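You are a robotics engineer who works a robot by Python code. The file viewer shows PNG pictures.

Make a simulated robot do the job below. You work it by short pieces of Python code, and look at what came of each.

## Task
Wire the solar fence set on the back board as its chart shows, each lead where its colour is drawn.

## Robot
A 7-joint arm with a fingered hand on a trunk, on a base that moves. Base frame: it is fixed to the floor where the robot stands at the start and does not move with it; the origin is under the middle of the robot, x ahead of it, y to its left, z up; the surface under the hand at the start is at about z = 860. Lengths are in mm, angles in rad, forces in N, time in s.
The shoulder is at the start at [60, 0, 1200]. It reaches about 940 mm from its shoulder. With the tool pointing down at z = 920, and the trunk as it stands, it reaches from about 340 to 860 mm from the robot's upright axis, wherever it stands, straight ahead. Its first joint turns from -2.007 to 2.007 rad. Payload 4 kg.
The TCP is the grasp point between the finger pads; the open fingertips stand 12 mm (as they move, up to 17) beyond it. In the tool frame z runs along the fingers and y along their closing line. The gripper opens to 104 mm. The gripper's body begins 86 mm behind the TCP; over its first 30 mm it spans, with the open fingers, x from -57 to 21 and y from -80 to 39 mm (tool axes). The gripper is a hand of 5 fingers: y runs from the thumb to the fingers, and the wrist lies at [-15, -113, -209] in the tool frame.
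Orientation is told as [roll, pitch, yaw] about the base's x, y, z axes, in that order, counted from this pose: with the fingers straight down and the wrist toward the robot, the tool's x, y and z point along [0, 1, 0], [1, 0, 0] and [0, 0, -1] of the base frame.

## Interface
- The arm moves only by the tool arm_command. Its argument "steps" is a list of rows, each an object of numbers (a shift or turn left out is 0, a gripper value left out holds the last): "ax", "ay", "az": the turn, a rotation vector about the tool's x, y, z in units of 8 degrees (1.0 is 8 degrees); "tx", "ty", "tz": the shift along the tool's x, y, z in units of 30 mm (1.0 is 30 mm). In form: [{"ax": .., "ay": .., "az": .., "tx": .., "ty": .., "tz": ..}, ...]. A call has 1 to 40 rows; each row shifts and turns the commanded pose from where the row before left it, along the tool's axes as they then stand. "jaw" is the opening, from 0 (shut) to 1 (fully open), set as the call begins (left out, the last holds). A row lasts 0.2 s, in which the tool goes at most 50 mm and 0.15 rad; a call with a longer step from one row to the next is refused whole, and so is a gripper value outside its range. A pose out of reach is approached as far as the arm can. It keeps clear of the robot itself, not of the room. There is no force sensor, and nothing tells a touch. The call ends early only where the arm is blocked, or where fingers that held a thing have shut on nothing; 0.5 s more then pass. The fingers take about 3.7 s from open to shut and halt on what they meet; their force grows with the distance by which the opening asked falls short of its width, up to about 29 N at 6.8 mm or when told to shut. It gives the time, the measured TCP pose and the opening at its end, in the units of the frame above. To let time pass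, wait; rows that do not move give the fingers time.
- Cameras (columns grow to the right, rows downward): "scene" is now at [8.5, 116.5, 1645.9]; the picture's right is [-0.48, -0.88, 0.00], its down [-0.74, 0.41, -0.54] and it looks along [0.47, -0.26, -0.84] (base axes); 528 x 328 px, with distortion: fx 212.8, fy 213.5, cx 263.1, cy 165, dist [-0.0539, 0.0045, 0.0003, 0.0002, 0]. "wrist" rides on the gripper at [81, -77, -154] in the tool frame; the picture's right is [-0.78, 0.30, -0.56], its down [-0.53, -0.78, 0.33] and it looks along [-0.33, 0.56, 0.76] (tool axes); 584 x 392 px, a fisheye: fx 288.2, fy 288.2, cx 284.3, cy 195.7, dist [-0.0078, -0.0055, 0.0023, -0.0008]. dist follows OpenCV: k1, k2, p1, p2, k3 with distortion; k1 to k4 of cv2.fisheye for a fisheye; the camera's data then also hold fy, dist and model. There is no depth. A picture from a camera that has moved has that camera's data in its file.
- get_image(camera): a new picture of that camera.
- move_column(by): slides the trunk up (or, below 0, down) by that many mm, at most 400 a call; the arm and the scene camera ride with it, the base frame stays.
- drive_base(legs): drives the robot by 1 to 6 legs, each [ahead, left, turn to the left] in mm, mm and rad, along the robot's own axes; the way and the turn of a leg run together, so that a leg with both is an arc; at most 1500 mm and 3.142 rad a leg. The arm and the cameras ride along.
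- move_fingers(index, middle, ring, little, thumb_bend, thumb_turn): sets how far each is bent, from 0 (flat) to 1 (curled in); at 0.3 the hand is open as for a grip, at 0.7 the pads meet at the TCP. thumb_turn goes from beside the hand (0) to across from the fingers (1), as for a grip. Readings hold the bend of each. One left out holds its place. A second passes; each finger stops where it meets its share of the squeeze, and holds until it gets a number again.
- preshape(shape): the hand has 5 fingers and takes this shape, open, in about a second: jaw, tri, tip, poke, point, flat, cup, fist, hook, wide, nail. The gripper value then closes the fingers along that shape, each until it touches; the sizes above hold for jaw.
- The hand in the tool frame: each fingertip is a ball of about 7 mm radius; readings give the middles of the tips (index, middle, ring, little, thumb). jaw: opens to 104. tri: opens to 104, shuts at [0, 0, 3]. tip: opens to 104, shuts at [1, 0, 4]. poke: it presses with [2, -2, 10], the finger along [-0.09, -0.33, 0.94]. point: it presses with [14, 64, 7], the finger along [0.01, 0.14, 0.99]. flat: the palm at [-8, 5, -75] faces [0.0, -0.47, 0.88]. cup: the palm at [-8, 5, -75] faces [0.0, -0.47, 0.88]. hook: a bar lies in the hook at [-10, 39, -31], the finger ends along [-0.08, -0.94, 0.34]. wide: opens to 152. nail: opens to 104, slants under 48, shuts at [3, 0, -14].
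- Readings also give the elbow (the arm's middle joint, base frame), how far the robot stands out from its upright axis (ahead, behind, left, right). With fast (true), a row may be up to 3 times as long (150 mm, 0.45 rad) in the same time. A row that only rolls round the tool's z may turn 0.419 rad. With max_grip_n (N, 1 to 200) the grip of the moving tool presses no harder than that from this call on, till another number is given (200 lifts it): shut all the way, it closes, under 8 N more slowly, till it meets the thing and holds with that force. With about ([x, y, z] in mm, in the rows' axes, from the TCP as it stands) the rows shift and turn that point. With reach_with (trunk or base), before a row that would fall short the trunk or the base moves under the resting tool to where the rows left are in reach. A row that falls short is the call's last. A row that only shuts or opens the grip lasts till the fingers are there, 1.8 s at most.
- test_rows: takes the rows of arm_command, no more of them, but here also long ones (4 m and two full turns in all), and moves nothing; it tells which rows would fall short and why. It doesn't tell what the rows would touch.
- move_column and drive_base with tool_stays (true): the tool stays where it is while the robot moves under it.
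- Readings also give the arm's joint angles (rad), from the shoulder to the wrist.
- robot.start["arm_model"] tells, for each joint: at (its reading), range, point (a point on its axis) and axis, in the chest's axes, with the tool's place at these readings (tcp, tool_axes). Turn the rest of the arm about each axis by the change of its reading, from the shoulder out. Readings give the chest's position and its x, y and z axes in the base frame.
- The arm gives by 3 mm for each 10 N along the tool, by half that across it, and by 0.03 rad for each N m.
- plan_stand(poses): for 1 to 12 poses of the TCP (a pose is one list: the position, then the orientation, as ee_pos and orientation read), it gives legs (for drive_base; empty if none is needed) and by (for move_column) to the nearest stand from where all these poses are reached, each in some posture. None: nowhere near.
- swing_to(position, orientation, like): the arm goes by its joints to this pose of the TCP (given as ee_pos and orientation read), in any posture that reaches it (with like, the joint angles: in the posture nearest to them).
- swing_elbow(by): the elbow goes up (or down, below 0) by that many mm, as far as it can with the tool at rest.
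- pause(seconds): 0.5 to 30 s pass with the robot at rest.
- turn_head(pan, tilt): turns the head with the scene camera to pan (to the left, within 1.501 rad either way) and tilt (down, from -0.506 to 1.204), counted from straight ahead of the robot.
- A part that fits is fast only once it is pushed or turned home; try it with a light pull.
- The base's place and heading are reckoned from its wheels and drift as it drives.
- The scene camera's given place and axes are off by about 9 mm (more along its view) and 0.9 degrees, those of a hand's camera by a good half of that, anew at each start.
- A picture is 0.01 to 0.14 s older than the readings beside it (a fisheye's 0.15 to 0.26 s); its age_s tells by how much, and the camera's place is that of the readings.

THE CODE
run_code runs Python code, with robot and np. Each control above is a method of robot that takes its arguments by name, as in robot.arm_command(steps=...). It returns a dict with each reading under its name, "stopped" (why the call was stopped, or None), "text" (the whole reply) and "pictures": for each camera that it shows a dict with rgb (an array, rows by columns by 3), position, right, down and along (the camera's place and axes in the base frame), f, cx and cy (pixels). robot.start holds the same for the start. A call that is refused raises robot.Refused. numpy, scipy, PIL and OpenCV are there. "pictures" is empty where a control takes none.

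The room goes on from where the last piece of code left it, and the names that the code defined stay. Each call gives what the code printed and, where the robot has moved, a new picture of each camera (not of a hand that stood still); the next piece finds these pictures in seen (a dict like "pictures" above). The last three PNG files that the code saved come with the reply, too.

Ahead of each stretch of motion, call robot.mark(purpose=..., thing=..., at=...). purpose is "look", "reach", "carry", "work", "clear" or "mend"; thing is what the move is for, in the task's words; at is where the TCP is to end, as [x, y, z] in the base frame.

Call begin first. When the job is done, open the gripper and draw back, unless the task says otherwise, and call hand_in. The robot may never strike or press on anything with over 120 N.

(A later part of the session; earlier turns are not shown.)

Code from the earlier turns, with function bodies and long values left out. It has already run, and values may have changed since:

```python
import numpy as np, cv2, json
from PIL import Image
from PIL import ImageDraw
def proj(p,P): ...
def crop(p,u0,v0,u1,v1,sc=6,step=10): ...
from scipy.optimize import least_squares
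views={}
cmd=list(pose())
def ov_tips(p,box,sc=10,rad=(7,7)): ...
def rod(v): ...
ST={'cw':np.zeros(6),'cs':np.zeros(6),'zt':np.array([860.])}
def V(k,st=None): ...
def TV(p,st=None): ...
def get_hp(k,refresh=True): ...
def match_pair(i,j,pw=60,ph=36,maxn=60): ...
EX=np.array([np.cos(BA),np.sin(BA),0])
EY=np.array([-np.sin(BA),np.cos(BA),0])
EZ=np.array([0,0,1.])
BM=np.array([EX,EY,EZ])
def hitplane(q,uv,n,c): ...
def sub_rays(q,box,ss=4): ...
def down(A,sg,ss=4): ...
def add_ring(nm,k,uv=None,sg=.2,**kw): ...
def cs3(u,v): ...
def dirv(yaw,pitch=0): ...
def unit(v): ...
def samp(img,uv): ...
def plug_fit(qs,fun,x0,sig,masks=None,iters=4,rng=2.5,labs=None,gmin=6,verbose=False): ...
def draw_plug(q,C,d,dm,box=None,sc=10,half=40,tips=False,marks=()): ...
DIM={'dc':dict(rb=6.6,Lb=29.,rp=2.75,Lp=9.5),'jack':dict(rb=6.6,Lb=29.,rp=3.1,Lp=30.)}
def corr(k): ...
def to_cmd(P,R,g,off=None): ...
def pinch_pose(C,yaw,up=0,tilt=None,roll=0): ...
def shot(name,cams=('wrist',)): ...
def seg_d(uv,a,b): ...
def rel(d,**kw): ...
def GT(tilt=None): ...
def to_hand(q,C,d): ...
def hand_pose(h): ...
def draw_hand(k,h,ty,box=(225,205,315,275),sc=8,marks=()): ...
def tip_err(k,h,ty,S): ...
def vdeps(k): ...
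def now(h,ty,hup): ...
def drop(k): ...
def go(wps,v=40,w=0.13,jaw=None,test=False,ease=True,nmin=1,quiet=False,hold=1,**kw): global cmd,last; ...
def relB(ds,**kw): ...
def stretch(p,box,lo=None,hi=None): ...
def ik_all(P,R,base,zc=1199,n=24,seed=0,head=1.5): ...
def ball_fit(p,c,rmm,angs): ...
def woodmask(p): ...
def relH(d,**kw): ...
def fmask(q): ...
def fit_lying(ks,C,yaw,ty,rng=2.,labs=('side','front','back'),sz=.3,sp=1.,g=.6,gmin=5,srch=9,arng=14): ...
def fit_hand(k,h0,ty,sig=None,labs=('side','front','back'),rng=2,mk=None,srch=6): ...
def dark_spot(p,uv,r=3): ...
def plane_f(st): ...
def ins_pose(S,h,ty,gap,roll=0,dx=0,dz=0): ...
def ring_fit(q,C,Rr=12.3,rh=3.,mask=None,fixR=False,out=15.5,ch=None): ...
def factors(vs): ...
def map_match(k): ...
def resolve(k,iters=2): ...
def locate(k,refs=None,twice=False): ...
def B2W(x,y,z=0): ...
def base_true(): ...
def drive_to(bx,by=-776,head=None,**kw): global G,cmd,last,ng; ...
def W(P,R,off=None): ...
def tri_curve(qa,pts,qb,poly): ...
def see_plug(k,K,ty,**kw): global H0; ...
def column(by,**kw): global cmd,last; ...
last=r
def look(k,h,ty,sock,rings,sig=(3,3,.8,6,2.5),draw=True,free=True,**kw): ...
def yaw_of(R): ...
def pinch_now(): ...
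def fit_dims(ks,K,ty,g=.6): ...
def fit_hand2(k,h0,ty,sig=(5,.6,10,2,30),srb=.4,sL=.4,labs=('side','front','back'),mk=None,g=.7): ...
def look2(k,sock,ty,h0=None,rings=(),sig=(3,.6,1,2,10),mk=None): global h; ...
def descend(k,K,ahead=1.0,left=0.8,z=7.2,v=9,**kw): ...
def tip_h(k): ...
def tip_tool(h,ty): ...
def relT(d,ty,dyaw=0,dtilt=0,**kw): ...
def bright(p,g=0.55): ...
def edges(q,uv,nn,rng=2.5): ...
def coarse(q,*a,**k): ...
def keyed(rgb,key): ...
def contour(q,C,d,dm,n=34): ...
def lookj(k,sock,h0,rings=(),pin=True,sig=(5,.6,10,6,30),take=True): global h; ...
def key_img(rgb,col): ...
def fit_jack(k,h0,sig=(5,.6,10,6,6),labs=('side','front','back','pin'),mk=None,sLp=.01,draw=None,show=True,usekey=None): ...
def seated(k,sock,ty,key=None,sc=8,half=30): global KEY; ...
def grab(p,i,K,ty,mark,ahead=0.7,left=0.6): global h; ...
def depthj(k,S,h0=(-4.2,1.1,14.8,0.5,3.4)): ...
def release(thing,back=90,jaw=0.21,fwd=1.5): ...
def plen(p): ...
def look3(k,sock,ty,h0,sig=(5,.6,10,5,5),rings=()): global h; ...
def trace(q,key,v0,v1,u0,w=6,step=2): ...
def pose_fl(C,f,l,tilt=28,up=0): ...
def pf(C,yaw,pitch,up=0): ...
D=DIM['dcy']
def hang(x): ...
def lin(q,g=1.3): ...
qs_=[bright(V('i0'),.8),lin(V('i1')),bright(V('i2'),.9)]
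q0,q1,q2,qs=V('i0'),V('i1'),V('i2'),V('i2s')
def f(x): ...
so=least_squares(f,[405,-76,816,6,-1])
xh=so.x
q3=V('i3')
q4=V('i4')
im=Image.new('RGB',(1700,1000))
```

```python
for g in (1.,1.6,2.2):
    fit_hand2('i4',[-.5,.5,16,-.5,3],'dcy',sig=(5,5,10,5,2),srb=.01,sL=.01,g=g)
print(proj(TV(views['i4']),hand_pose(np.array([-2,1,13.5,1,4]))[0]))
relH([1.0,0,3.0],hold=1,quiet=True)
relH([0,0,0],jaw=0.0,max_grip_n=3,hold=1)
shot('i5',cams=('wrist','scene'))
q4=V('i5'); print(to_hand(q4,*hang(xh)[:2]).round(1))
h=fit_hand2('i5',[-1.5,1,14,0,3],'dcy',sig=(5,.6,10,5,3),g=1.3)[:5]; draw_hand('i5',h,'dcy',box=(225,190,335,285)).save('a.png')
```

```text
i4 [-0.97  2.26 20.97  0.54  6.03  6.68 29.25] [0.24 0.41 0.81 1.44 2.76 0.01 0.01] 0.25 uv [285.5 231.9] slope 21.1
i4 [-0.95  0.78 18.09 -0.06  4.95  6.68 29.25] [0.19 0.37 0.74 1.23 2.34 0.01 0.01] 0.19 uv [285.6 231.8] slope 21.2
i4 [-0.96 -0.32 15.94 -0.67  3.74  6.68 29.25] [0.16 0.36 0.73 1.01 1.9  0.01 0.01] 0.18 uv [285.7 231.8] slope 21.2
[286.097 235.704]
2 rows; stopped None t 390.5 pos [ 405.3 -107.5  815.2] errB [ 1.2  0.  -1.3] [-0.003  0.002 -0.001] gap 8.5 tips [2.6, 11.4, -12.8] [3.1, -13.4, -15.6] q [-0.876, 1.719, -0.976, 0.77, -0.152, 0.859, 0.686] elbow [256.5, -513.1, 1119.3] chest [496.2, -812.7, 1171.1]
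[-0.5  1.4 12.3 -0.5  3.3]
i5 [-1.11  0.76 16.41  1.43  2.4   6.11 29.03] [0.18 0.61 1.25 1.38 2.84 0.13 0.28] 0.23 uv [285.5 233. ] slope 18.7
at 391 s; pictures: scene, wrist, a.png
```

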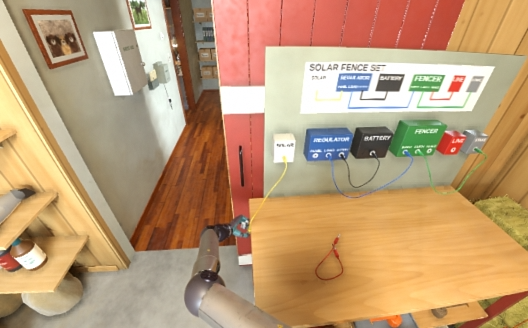

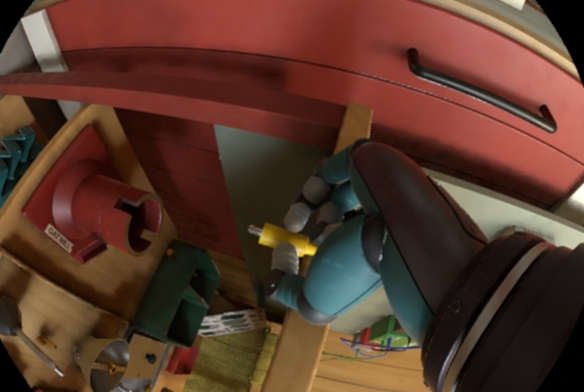

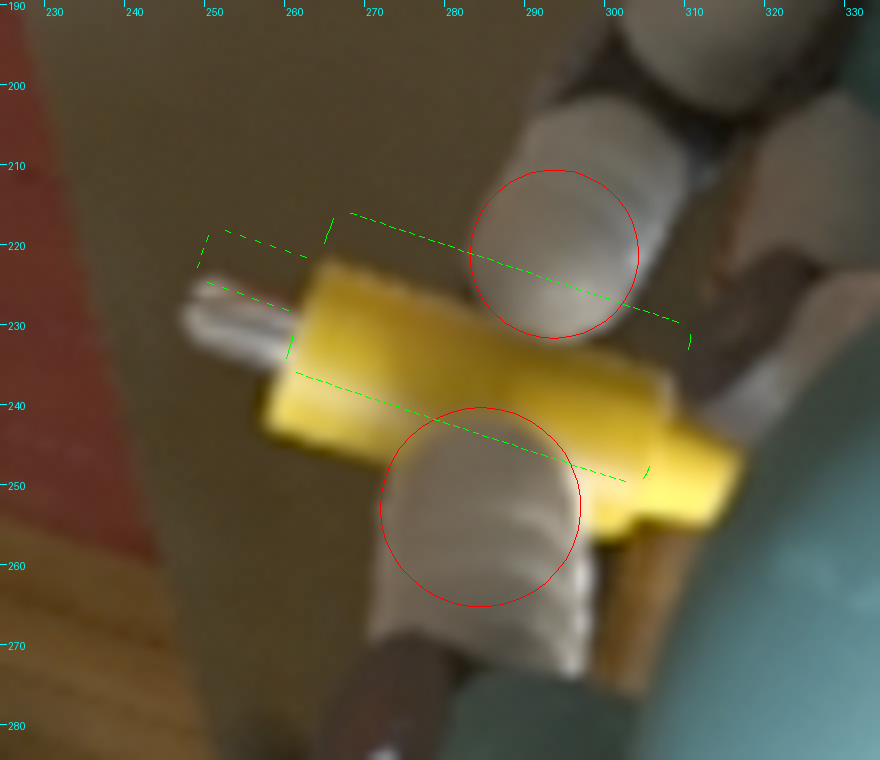

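```python
h=fit_hand2('i5',[-.5,2,12,0,3],'dcy',sig=(5,.6,10,5,3),g=1.3)[:5]
fit_hand2('i5',[-.5,2,12,0,3],'dcy',sig=(5,5,10,5,3),g=2.2,srb=.01,sL=.01)
ks=[k for k in views if 'cmd' in views[k] and 3<views[k]['r']['finger_gap']<11]
prev=None
for k in ks:
    r=views[k]['r']; s=(r['finger_gap'],r['fingertips'][0],r['fingertips'][4])
    if k[0] in 'hi' or k[0]!=prev: print(k,s)
    prev=k[0]
hk=[k for k in ks if k[0]=='h'][:2]
im=Image.new('RGB',(1540,1330))
for i,k in enumerate(hk+['i5']): im.paste(ov_tips(bright(TV(views[k]),.7),(225,190,335,285),7,(7,7.7)),(770*(i%2),665*(i//2)))
im.paste(draw_hand('i5',h,'dcy',box=(225,190,335,285),sc=7),(770,665))
im.save('a.png')
```

```text
i5 [-1.1   2.38  9.75  1.52  2.22  7.01 29.7 ] [0.2  0.71 1.52 1.35 2.66 0.09 0.32] 0.2 uv [283.4 239.5] slope 18.6
i5 [-1.11  3.47 12.26  2.67  4.08  6.68 29.25] [0.18 0.43 0.89 1.18 2.36 0.01 0.01] 0.2 uv [283.4 239.3] slope 18.3
a7 (3.6, [3.1, 10.9, 5.2], [0.8, -10.4, 2.9])
b3 (8.7, [3.2, 10.2, -14.7], [3.3, -13.6, -15.0])
c7 (7.6, [4.2, 10.3, -13.9], [2.7, -13.1, -15.9])
d6 (9.4, [3.5, 10.8, -14.9], [3.3, -11.7, -16.1])
e2 (7.5, [3.8, 8.8, -13.5], [3.3, -12.5, -16.0])
f2 (7.7, [3.7, 9.2, -13.8], [3.2, -12.1, -15.9])
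g2 (9.6, [4.1, 9.7, -14.5], [4.3, -11.7, -17.1])
h3 (8.6, [4.0, 11.2, -13.3], [3.2, -14.2, -14.7])
h4 (8.6, [4.0, 11.2, -13.3], [3.2, -14.2, -14.7])
h6 (8.7, [3.0, 11.0, -14.7], [4.0, -10.3, -15.9])
h7 (7.6, [3.8, 10.1, -13.9], [3.5, -12.2, -15.6])
h8 (7.5, [3.8, 10.1, -13.9], [4.2, -10.7, -16.0])
h9 (7.4, [3.8, 10.1, -13.9], [4.2, -10.7, -16.0])
h10 (7.5, [3.8, 10.1, -13.9], [4.0, -11.9, -16.8])
h11 (7.5, [3.8, 10.1, -13.9], [4.0, -11.9, -16.8])
h12 (7.5, [3.8, 10.1, -13.9], [4.0, -11.9, -16.8])
h13 (7.5, [3.8, 10.1, -13.9], [4.0, -11.9, -16.8])
h14 (7.4, [4.7, 10.9, -13.8], [3.1, -10.8, -16.3])
h15 (7.7, [4.7, 10.9, -13.8], [0.5, -11.1, -16.4])
h16 (7.6, [1.9, 11.4, -13.9], [0.5, -11.1, -16.4])
h17 (7.6, [4.2, 9.7, -14.2], [4.4, -11.6, -15.5])
i5 (8.5, [2.6, 11.4, -12.8], [3.1, -13.4, -15.6])
at 391 s; pictures: a.png
```

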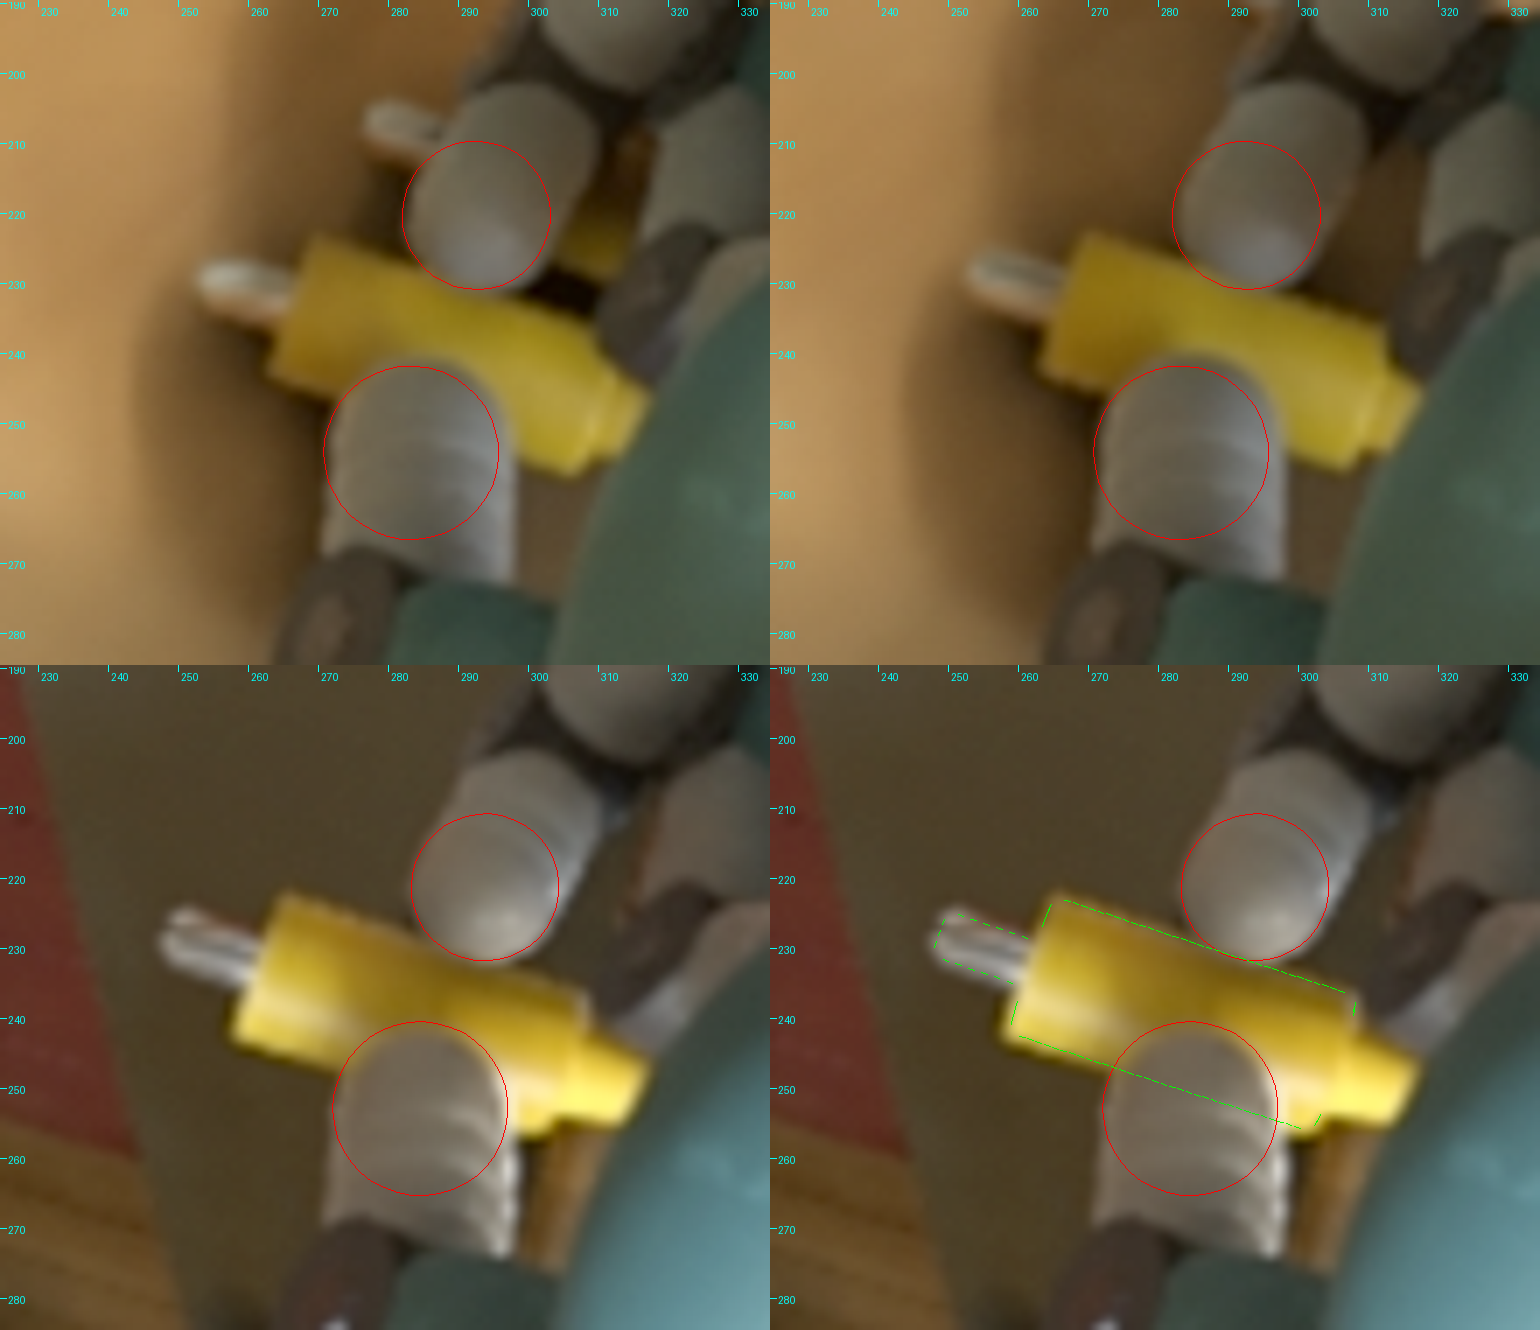

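```python
im=Image.new('RGB',(1650,950))
for i,k in enumerate(['h4','h5','h6','h7','h8','i5']):
    im.paste(ov_tips(bright(TV(views[k]),.7),(225,190,335,285),5,(7,7.7)),(550*(i%3),475*(i//3))); print(k,views[k]['r']['t'],views[k]['r']['finger_gap'],views[k]['r']['ee_pos'],round(tip_h(k),1))
im.save('a.png')
for k in ['b3','c7','d6','e2','h3','h4','h6','h7','i5']:
    r=views[k]['r']; print(k,{a:b for a,b in r.items() if 'bend' in a or 'finger' in a and a!='fingertips'})
```

```text
h4 334.6 8.6 [701.3, -76.1, 859.1] 12.5
h5 336.3 20.0 [698.2, -75.4, 853.9] 7.9
h6 339.4 8.7 [702.0, -77.3, 853.1] 6.7
h7 341.2 7.6 [701.8, -79.6, 873.9] 27.8
h8 345.7 7.5 [755.9, -275.1, 1138.2] 292.1
i5 390.5 8.5 [405.3, -107.5, 815.2] -38.5
b3 {'finger_gap': 8.7, 'bend': [0.74, 0.99, 1.0, 1.0, 0.5, 1.0]}
c7 {'finger_gap': 7.6, 'bend': [0.75, 0.98, 0.98, 0.99, 0.5, 1.0]}
d6 {'finger_gap': 9.4, 'bend': [0.75, 0.99, 1.0, 1.0, 0.5, 1.0]}
e2 {'finger_gap': 7.5, 'bend': [0.75, 0.97, 0.99, 1.0, 0.5, 1.0]}
h3 {'finger_gap': 8.6, 'bend': [0.74, 0.97, 0.99, 1.0, 0.5, 1.0]}
h4 {'finger_gap': 8.6, 'bend': [0.74, 1.0, 1.0, 1.0, 0.5, 1.0]}
h6 {'finger_gap': 8.7, 'bend': [0.75, 1.0, 1.0, 1.0, 0.5, 1.0]}
h7 {'finger_gap': 7.6, 'bend': [0.75, 1.0, 1.0, 1.0, 0.5, 1.0]}
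i5 {'finger_gap': 8.5, 'bend': [0.74, 0.97, 0.98, 0.99, 0.5, 1.0]}
at 391 s; pictures: a.png
```

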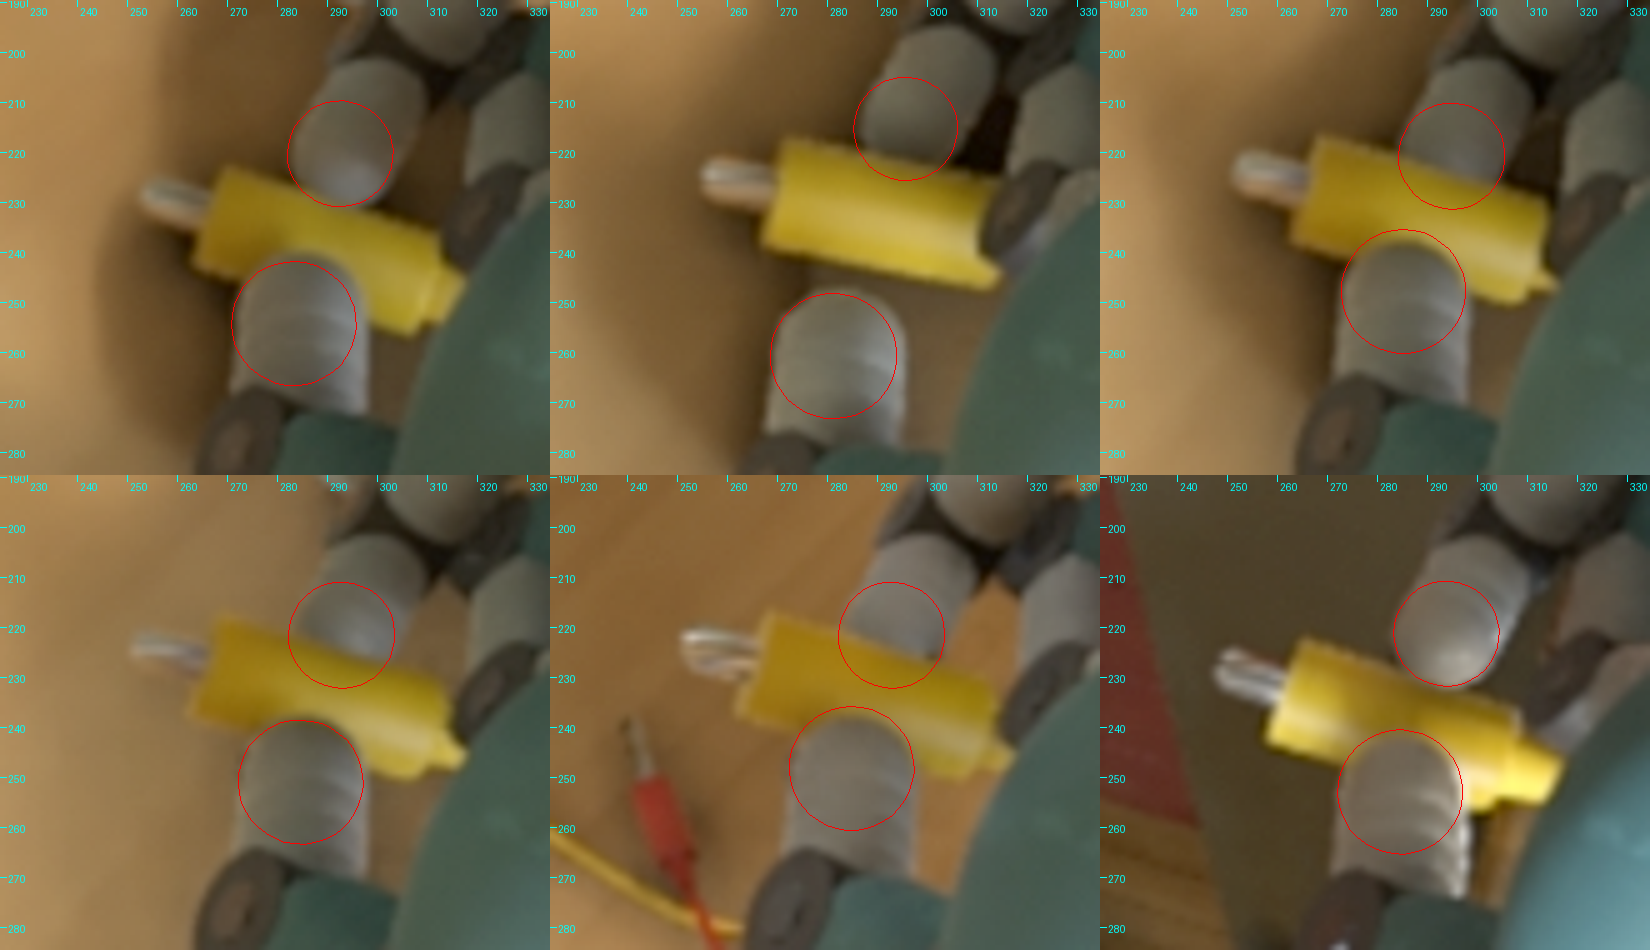

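```python
relH([0,0,0],jaw=0.15,hold=0,quiet=True)
relH([0.8,0,-4.3],v=2.5,hold=2)
shot('i6'); q4=V('i6'); print(to_hand(q4,*hang(xh)[:2]).round(1))
fit_hand2('i6',[-1.5,0.5,15,0,3],'dcy',sig=(5,5,10,5,3),g=2.2,srb=.01,sL=.01)
relH([0,0,0],jaw=0.0,max_grip_n=3,hold=1)
shot('i7')
h=fit_hand2('i7',[-1.5,1,13.5,0,3],'dcy',sig=(5,.6,10,5,3),g=1.3)[:5]
im=Image.new('RGB',(1650,475))
for i,k in enumerate(['i6','i7','h7']): im.paste(ov_tips(bright(TV(views[k]),.7),(225,190,335,285),5,(7,7.7)),(550*i,0))
im.save('a.png')
```

```text
6 rows; stopped None t 393.2 pos [ 409.4 -108.3  812.9] errB [ 1.2 -0.4 -2.3] [-0.003  0.001 -0.   ] gap 15.2 tips [3.2, 14.9, -12.6] [3.0, -15.7, -15.2] q [-0.874, 1.719, -0.976, 0.778, -0.154, 0.848, 0.688] elbow [257.6, -513.9, 1116.9] chest [496.1, -812.7, 1171.1]
[-1.6  1.8 16.3 -0.5  3.3]
i6 [-2.09  0.41 16.81 -2.61  5.52  6.68 29.25] [0.2  0.4  0.82 1.4  2.72 0.01 0.01] 0.18 uv [287.2 232.8] slope 23.6
2 rows; stopped None t 394.4 pos [ 409.7 -108.4  812.9] errB [ 1.5 -0.5 -2.3] [-0.001  0.001 -0.001] gap 9.7 tips [3.5, 12.0, -13.0] [2.8, -14.9, -15.6] q [-0.874, 1.719, -0.976, 0.778, -0.154, 0.848, 0.688] elbow [257.6, -513.9, 1116.9] chest [496.2, -812.7, 1171.1]
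i7 [-2.37  1.35 14.79 -0.66  2.39  7.   29.78] [0.18 0.7  1.45 1.25 2.56 0.08 0.32] 0.17 uv [286.7 235.5] slope 20.5
at 394 s; pictures: scene, wrist, a.png
```

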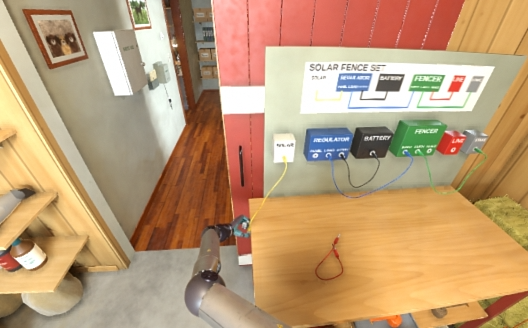

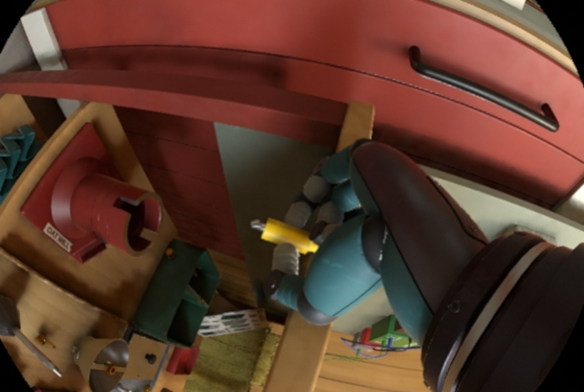

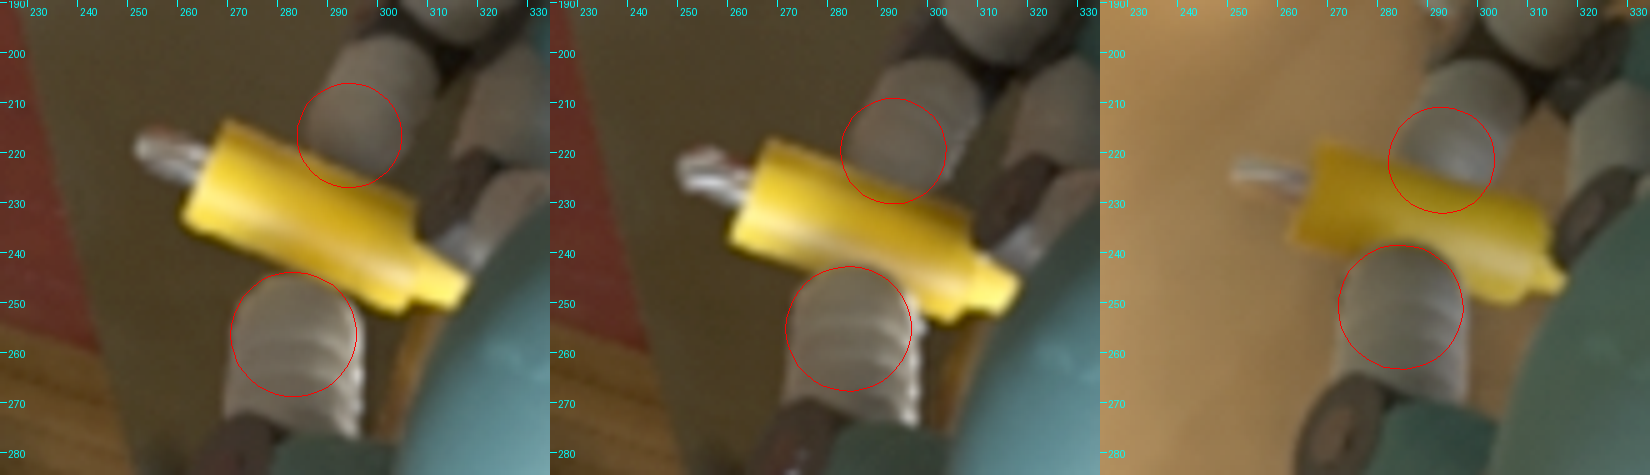

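```python
S=ST['ppanel']
relH([0,0,0],jaw=0.0,max_grip_n=200,hold=2,quiet=True)
robot.mark(purpose='carry',thing='yellow lead, second plug to the regulator PANEL socket',at=[float(v) for v in ins_pose(S,h,'dcy',-8.5)[0]])
relB([[-9,0,5],[-20,-3,30]],v=7,hold=2)
shot('i8')
h=fit_hand2('i8',[-2,1,14.5,0,3],'dcy',sig=(5,.6,10,5,3),g=1.3)[:5]; draw_hand('i8',h,'dcy',box=(225,190,335,285)).save('a.png')
wp2=[W(*pf(B2W(385,-110,900),168,-68)),W(*pf(B2W(400,-150,970),148,-40)),W(*pf(B2W(480,-165,1060),118,-12)),W(*pf(B2W(640,-130,1140),92,0)),W(*ins_pose(S,h,'dcy',70)),W(*ins_pose(S,h,'dcy',24))]
t=go(wp2+[W(*ins_pose(S,h,'dcy',-15))],test=True)
```

```text
10 rows; stopped None t 397.7 pos [ 389.8 -109.8  842.3] errB [ 1.7 -0.4 -2.9] [-0.001  0.001 -0.001] gap 8.1 tips [3.5, 9.5, -14.2] [3.4, -11.5, -15.6] q [-0.906, 1.662, -0.969, 0.798, -0.155, 0.883, 0.656] elbow [247.3, -520.4, 1137.1] chest [496.1, -812.7, 1171.1]
i8 [-2.16  1.14 16.53  0.89  3.92  7.07 29.37] [0.19 0.56 1.14 1.29 2.62 0.08 0.26] 0.18 uv [286.9 234. ] slope 19.8
25 every row is in reach

at 398 s; pictures: scene, wrist, a.png
```

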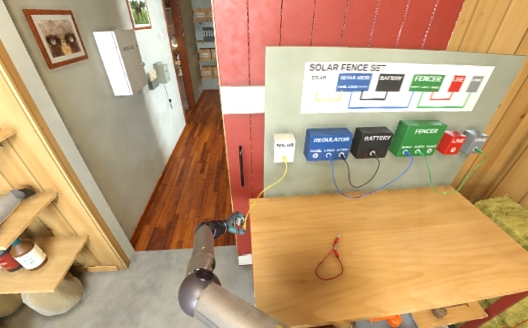

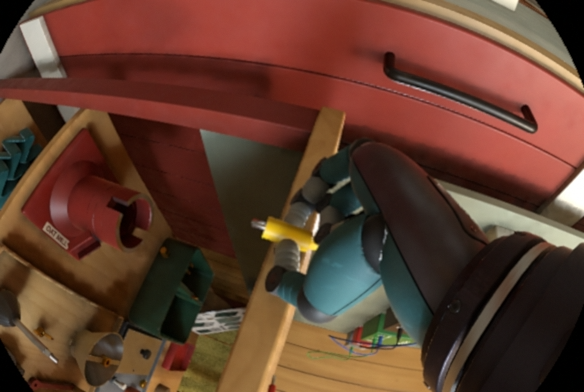

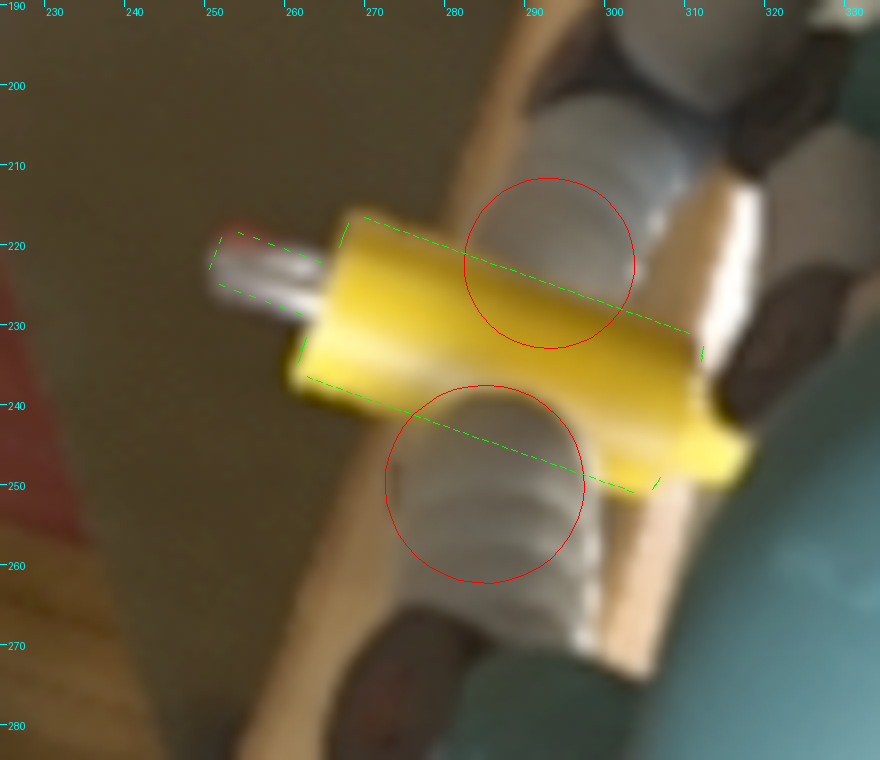

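```python
go(wp2[:4],v=32,w=.11,hold=2)
shot('i9',cams=('wrist','scene')); locate('i9')
h=fit_hand2('i9',[-2,1,15.5,0,3],'dcy',sig=(5,.6,10,5,3))[:5]
im=Image.new('RGB',(1780,800)); im.paste(draw_hand('i9',h,'dcy',box=(225,190,335,285)),(0,0)); im.paste(crop(V('i9s'),220,90,400,250,sc=5),(880,0)); im.save('a.png')
```

```text
25 rows; stopped None t 402.9 pos [ 625.9 -172.4 1125.4] errB [ 1.9  1.6 -1.3] [ 0.    -0.001  0.002] gap 7.5 tips [3.5, 9.5, -14.2] [3.4, -11.5, -15.6] q [-0.852, 0.892, -1.279, 1.611, 0.456, 0.602, 1.319] elbow [315.5, -562.3, 1391.8] chest [497.9, -813.7, 1170.4]
i9 47 dv [-1.44 -0.82 -1.43 -2.22 -1.43  3.94] g [7.31 1.68 6.1 ]
i9 [-2.26  1.08 16.68  1.71  2.85  6.7  29.36] [0.18 0.55 1.11 1.27 2.48 0.07 0.25] 0.15 uv [287.1 233.8] slope 18.6
at 403 s; pictures: scene, wrist, a.png
```

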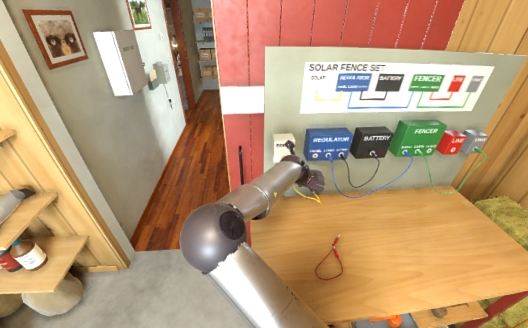

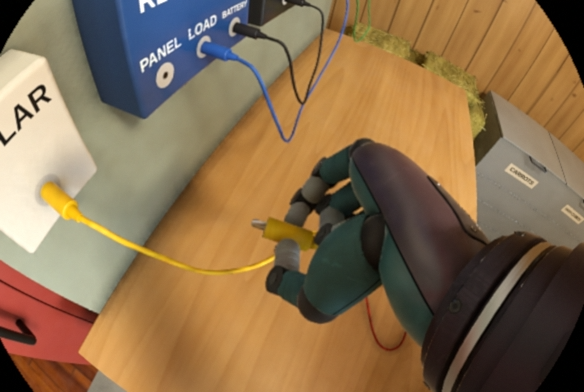

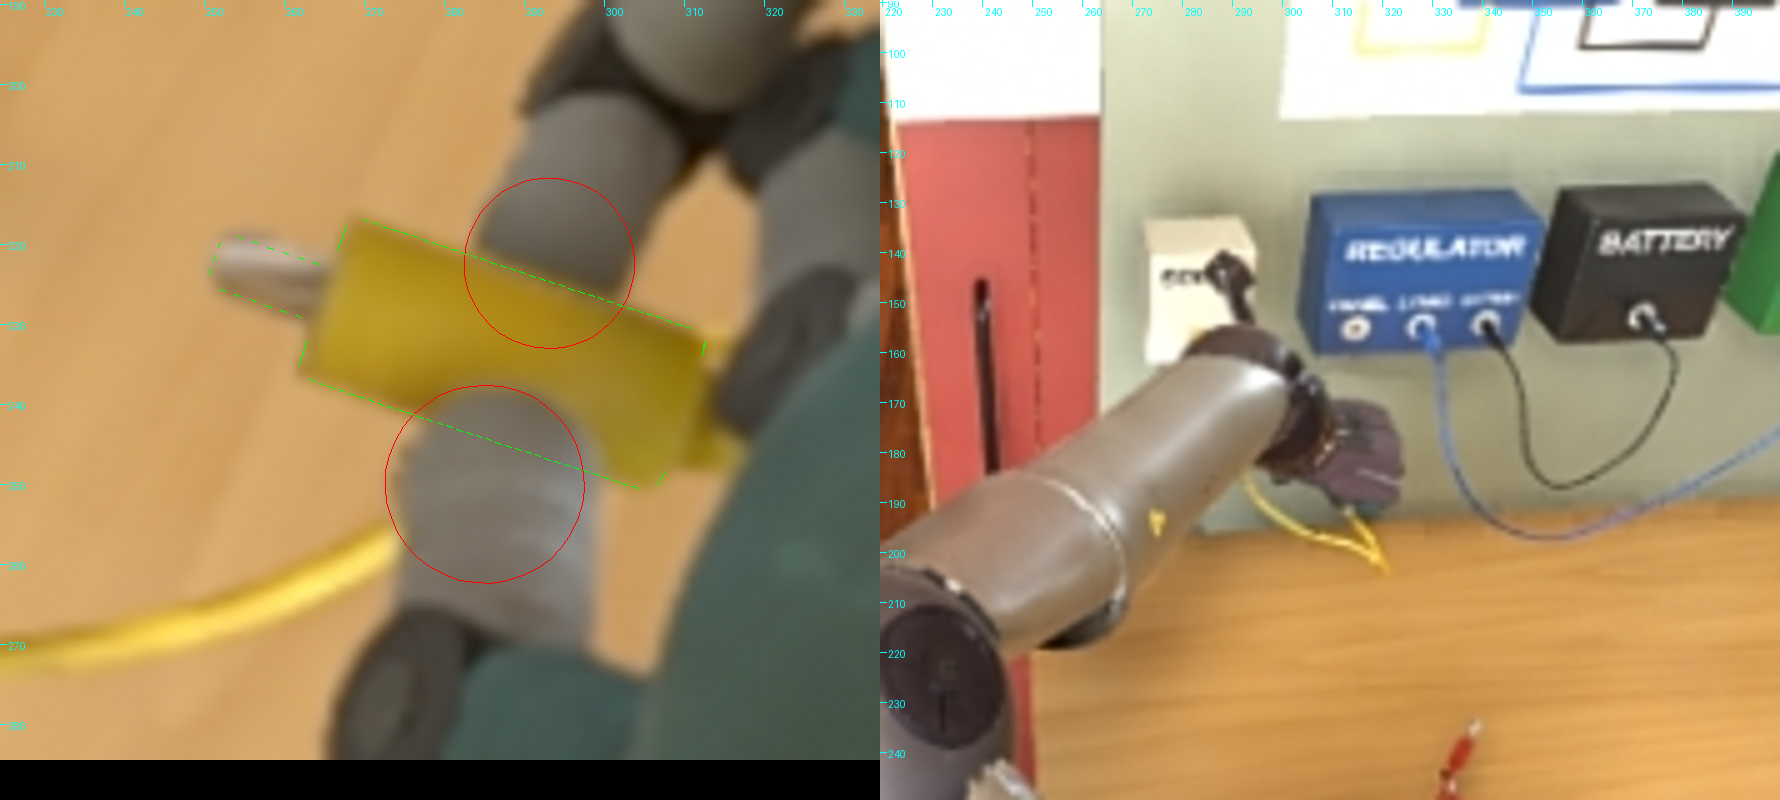

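```python
off=corr('i9')
go([W(*ins_pose(S,h,'dcy',70),off=off),W(*ins_pose(S,h,'dcy',24),off=off)],v=28,hold=3)
KEY=None
e=look3('i10','panel','dcy',h,rings=['panel'])
```

```text
11 rows; stopped None t 405.1 pos [ 710.4  -72.2 1142.7] errB [-0.1 -1.  -2.8] [ 0.003 -0.     0.003] gap 7.5 tips [3.5, 9.5, -14.2] [3.4, -11.5, -15.6] q [-0.429, 1.087, -1.204, 1.023, 0.482, 0.908, 1.454] elbow [395.5, -464.9, 1333.5] chest [497.3, -813.6, 1170.5]
i10 [-2.2   0.97 16.39  2.27  4.12  6.69 29.1 ] [0.22 0.56 1.13 1.63 3.23 0.07 0.28] 0.13 uv [287.  233.9] slope 18.7
panel i10 [214.7  211.28] R 12.3 rms 4.4 B [ 715.531   29.27  1159.263]
i10 tip-socket (right,in,up) [  0.52 -24.99   0.36] axis right/up deg [-0.2  3.5]
43 dv [ 1.36  0.25 -0.23  0.45  0.35 -2.25] off [ 0.99 -0.16 -2.99] chest tilt [-0.0007, 0.0022, 1.0]
at 405 s; pictures: scene, wrist, a.png
```

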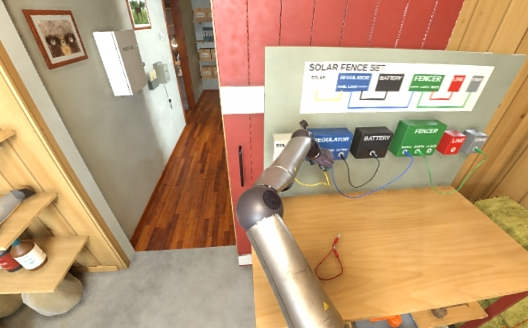

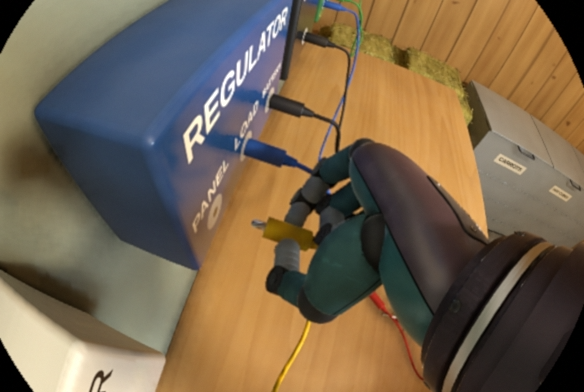

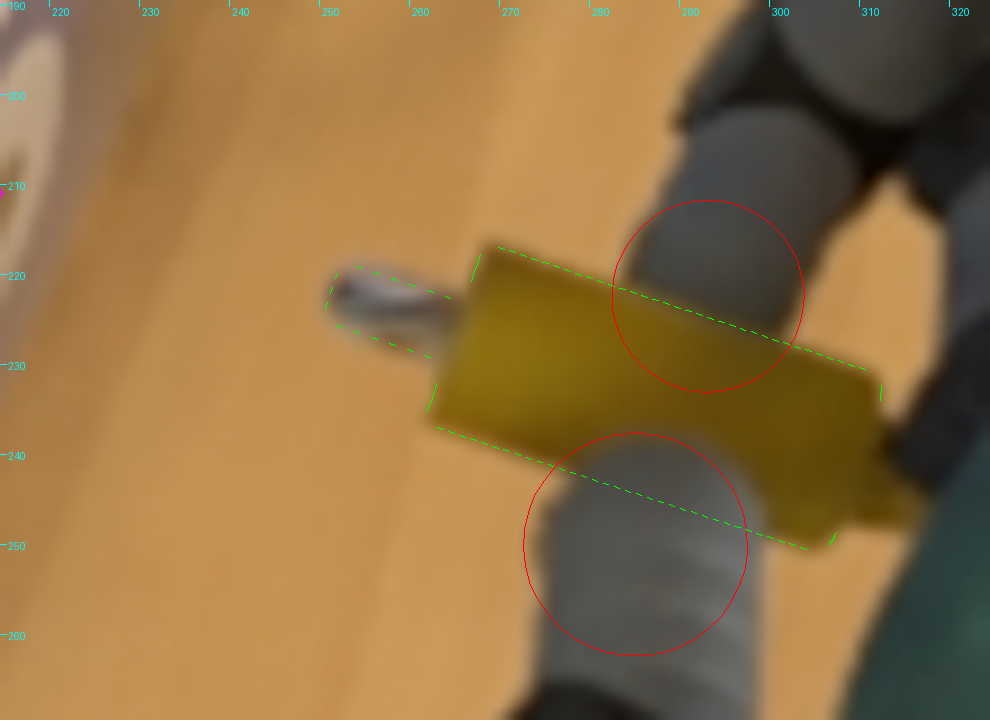

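```python
hh=h.copy()
for k in ['h10','h11','h12','h13']:
    x=fit_hand2(k,[-2.4,1,15.5,3,3],'dcy',sig=(5,.6,10,5,5))[:5]; tip_err(k,x,'dcy',ST['psolar'])
S=ST['ppanel']
relB([[-0.5,22,-0.1]],v=9,hold=3)
e=look3('i11','panel','dcy',h,rings=['panel'])
```

```text
h10 [-3.24  0.84 15.87  2.62  1.71  6.5  29.08] [0.25 0.58 1.17 1.86 3.72 0.08 0.28] 0.24 uv [288.5 234.6] slope 17.3
h10 tip-socket (right,in,up) [  99.88 -191.68  184.1 ] axis right/up deg [-14.9   1.5]
h11 [-3.29  0.79 15.78  2.7   1.59  6.52 29.  ] [0.26 0.6  1.22 1.87 3.75 0.08 0.3 ] 0.25 uv [288.6 234.6] slope 17.1
h11 tip-socket (right,in,up) [  99.87 -192.37  183.55] axis right/up deg [-14.9   1.4]
h12 [-2.39  0.81 16.04  3.81  4.48  6.72 28.97] [0.15 0.61 1.23 1.62 3.16 0.07 0.38] 0.36 uv [287.3 234. ] slope 17.4
h12 tip-socket (right,in,up) [ -3.15 -23.59   2.05] axis right/up deg [-0.   3.2]
h13 [-2.3   0.88 16.2   5.6   8.    6.73 29.08] [0.16 0.57 1.16 1.83 3.57 0.07 0.31] 0.24 uv [287.2 233.9] slope 17.4
h13 tip-socket (right,in,up) [-1.85 -3.22  3.05] axis right/up deg [-1.8  6.7]
8 rows; stopped None t 406.8 pos [ 712.   -49.5 1144.2] errB [ 0.3 -0.2 -1.2] [ 0.003 -0.     0.003] gap 7.5 tips [3.5, 9.5, -14.2] [3.4, -11.5, -15.6] q [-0.365, 1.127, -1.19, 0.888, 0.483, 0.965, 1.487] elbow [417.2, -451.7, 1320.9] chest [497.4, -813.5, 1170.5]
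i11 [-2.13  0.91 16.22  2.98  5.75  6.69 29.16] [0.13 0.56 1.14 1.41 2.78 0.07 0.31] 0.09 uv [286.9 233.9] slope 18.8
panel i11 [246.99 223.17] R 12.3 rms 2.8 B [ 716.407   29.796 1159.884]
i11 tip-socket (right,in,up) [ 0.8  -2.67  2.09] axis right/up deg [-0.9  5.2]
41 dv [ 0.3   0.17 -0.46  0.15  0.87 -1.76] off [ 1.84  0.15 -1.67] chest tilt [-0.0006, 0.0023, 1.0]
at 407 s; pictures: scene, wrist, a.png
```

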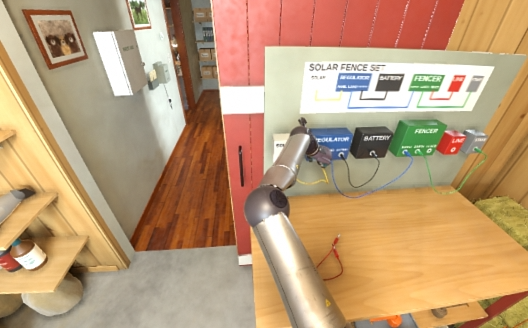

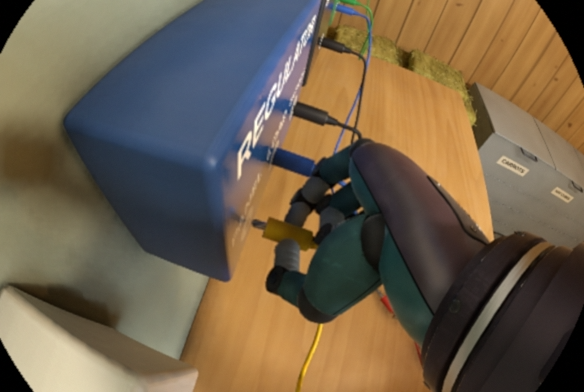

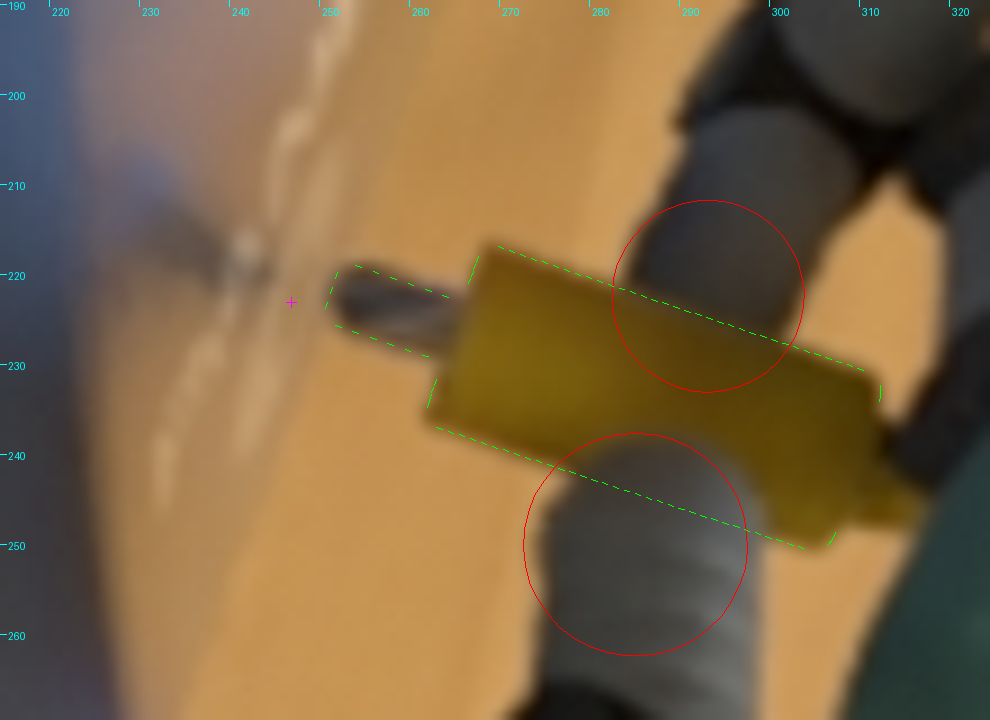

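```python
for k in ['h13','h14','h15','h16','h17']:
    x=fit_hand2(k,[-2.4,1,15.5,2,3],'dcy',sig=(5,.6,10,5,1))[:5]; tip_err(k,x,'dcy',ST['psolar']); print('   cmd',(BM@(views[k]['cmd'][0]-views['h13']['cmd'][0])).round(1), 'meas',(BM@(V(k)['P']-V('h13')['P'])).round(1),views[k]['r']['chest axes'][2])
x=fit_hand2('i11',[-2.4,1,15.5,2,3],'dcy',sig=(5,.6,10,5,1))[:5]; tip_err('i11',x,'dcy',S)
q=V('i11'); im=crop(bright(q,.8),215,90,335,260,sc=7); d=ImageDraw.Draw(im)
for nm in ['panel','load','rbat']:
    th=np.linspace(0,6.28,30)[:,None]
    for p in proj(q,ST['p'+nm]+12.3*(np.cos(th)*EX+np.sin(th)*EZ)):
        a=(p-[215,90]+.5)*7; d.point(list(a),fill=(0,255,0))
    pp=(proj(q,np.array([ST['p'+nm],ST['p'+nm]-EY*30]))-[215,90]+.5)*7; d.line(list(pp.ravel()),fill=(255,0,255))
im.save('a.png')
```

```text
h13 [-2.22  1.02 16.43  3.06  3.16  6.72 29.27] [0.12 0.53 1.09 0.6  0.99 0.07 0.24] 0.22 uv [287.  233.9] slope 17.5
h13 tip-socket (right,in,up) [-0.96 -2.97  1.27] axis right/up deg [0.7 1.8]
   cmd [0. 0. 0.] meas [0. 0. 0.] [-0.0015, 0.0023, 1.0]
h14 [-2.77  0.84 16.06  5.05  2.96  6.69 29.04] [0.1  0.57 1.16 0.56 0.96 0.07 0.26] 0.22 uv [287.9 234.2] slope 15.7
h14 tip-socket (right,in,up) [-0.83  2.16  0.52] axis right/up deg [-1.1  1.5]
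   cmd [ 0.3  6.8 -0.2] meas [ 0.8  5.7 -0.3] [-0.0014, 0.0018, 1.0]
h15 [-1.43  1.   16.08  6.3   2.88  6.69 29.25] [0.29 0.59 1.22 0.69 1.   0.08 0.4 ] 0.27 uv [285.8 233.7] slope 14.5
h15 tip-socket (right,in,up) [-0.71  8.01  1.23] axis right/up deg [-2.2  1.5]
   cmd [-0.6 12.8  0.6] meas [ 1.4 10.2  0.5] [-0.0013, 0.0008, 1.0]
h16 [-4.48  0.98 16.88  5.9   2.94  6.65 29.24] [0.29 0.59 1.21 0.6  0.99 0.07 0.4 ] 0.28 uv [290.5 234.7] slope 14.9
h16 tip-socket (right,in,up) [-2.38 10.55  2.79] axis right/up deg [-1.7  1.6]
   cmd [-1.7 19.6  0.9] meas [-0.3 15.8  1.1] [-0.0012, 0.0004, 1.0]
h17 [-3.94  0.79 15.84  2.99  2.89  6.67 28.94] [0.11 0.6  1.22 0.57 0.98 0.07 0.26] 0.13 uv [289.6 234.9] slope 17.4
h17 tip-socket (right,in,up) [-1.45  8.68  1.59] axis right/up deg [0.8 1.5]
   cmd [-0.6 11.6  0.6] meas [-0.6 13.4  1. ] [-0.0013, 0.0026, 1.0]
i11 [-2.18  0.95 16.31  1.71  3.15  6.69 29.19] [0.11 0.54 1.09 0.58 0.99 0.07 0.23] 0.1 uv [287.  233.9] slope 18.7
i11 tip-socket (right,in,up) [ 1.27 -2.64  1.11] axis right/up deg [0.3 2.6]
at 407 s; pictures: a.png
```

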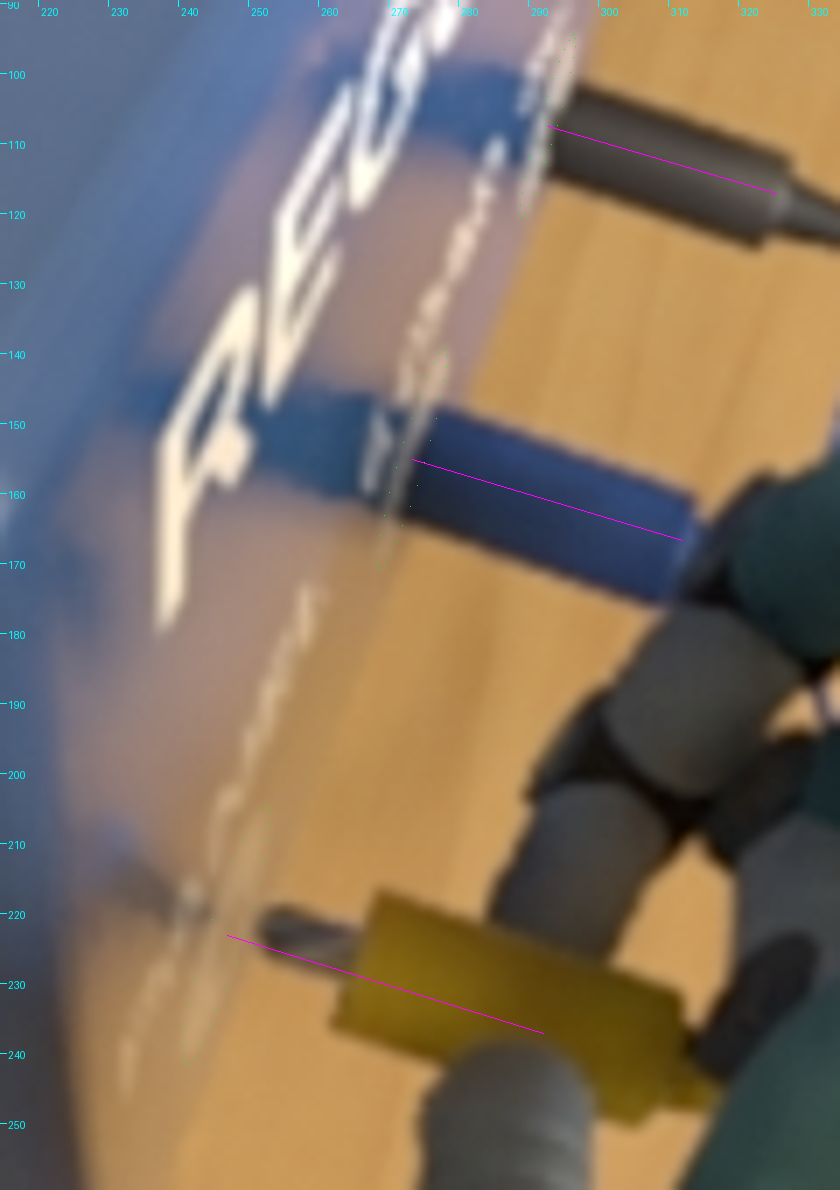

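```python
robot.mark(purpose='work',thing='press the yellow plug into the regulator PANEL socket',at=[float(v) for v in cmd[0]+EY*11.5])
relB([[-2.0,0.8,-0.3]],v=2,hold=2)
def lookd(k,sock,ty,h0):
    global h
    shot(k); n=map_match(k); resolve(k); S=ST['p'+sock]
    h=fit_hand2(k,h0,ty,sig=(5,.6,10,5,1))[:5]; e=tip_err(k,h,ty,S); q=V(k); print(n,'dv',ST['v'+k].round(2),'off',(BM@corr(k)[0]).round(2),'chest tilt',last['chest axes'][2])
    draw_plug(bright(TV(views[k]),.85),*hand_pose(h),DIM[ty],box=(215,190,325,270),sc=8,tips=True,marks=[q['R'].T@(S-q['P'])]).save('a.png'); return e
e=lookd('i12','panel','dcy',[-2.2,1,16,2,3])
lat=e[0]+.42*e[2]; print(lat)
if abs(lat)<1.1:
    relB([[-np.clip(lat+.4,-.5,1),6,0]],v=2,hold=2)
    e=lookd('i13','panel','dcy',[-2.2,1,16,2,3])
```

```text
5 rows; stopped None t 407.9 pos [ 711.1  -49.5 1144. ] errB [ 1.4 -1.1 -1.1] [ 0.003 -0.     0.003] gap 7.5 tips [3.5, 9.5, -14.2] [3.4, -11.5, -15.6] q [-0.367, 1.129, -1.192, 0.885, 0.483, 0.967, 1.491] elbow [416.2, -451.9, 1317.5] chest [497.4, -813.5, 1170.5]
i12 [-2.15  0.95 16.28  1.71  3.22  6.68 29.19] [0.11 0.54 1.09 0.59 1.   0.07 0.23] 0.12 uv [286.9 233.9] slope 18.8
i12 tip-socket (right,in,up) [ 0.02 -2.21  0.75] axis right/up deg [0.3 2.7]
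39 dv [ 0.42  0.37 -0.65  0.89  1.37 -0.58] off [ 2.46 -0.34 -1.74] chest tilt [-0.0006, 0.0023, 1.0]
0.33387139073594957
7 rows; stopped None t 409.4 pos [ 712.1  -44.6 1143.2] errB [ 2.7 -2.1 -1.9] [0.003 0.002 0.002] gap 7.5 tips [3.6, 11.7, -14.5] [2.6, -10.9, -16.7] q [-0.347, 1.14, -1.189, 0.846, 0.483, 0.988, 1.501] elbow [420.0, -450.2, 1316.7] chest [498.6, -813.9, 1169.3]
i13 [-2.81  0.95 16.4   3.2   3.14  6.64 29.21] [0.11 0.54 1.09 0.59 0.98 0.07 0.23] 0.13 uv [287.9 234.1] slope 17.4
i13 tip-socket (right,in,up) [-1.09  1.57  0.84] axis right/up deg [-1.1  2.6]
38 dv [-0.04 -0.17 -0.04 -0.4  -0.93 -0.84] off [ 2.68 -1.87 -1.72] chest tilt [-0.0005, 0.0017, 1.0]
at 409 s; pictures: scene, wrist, a.png
```

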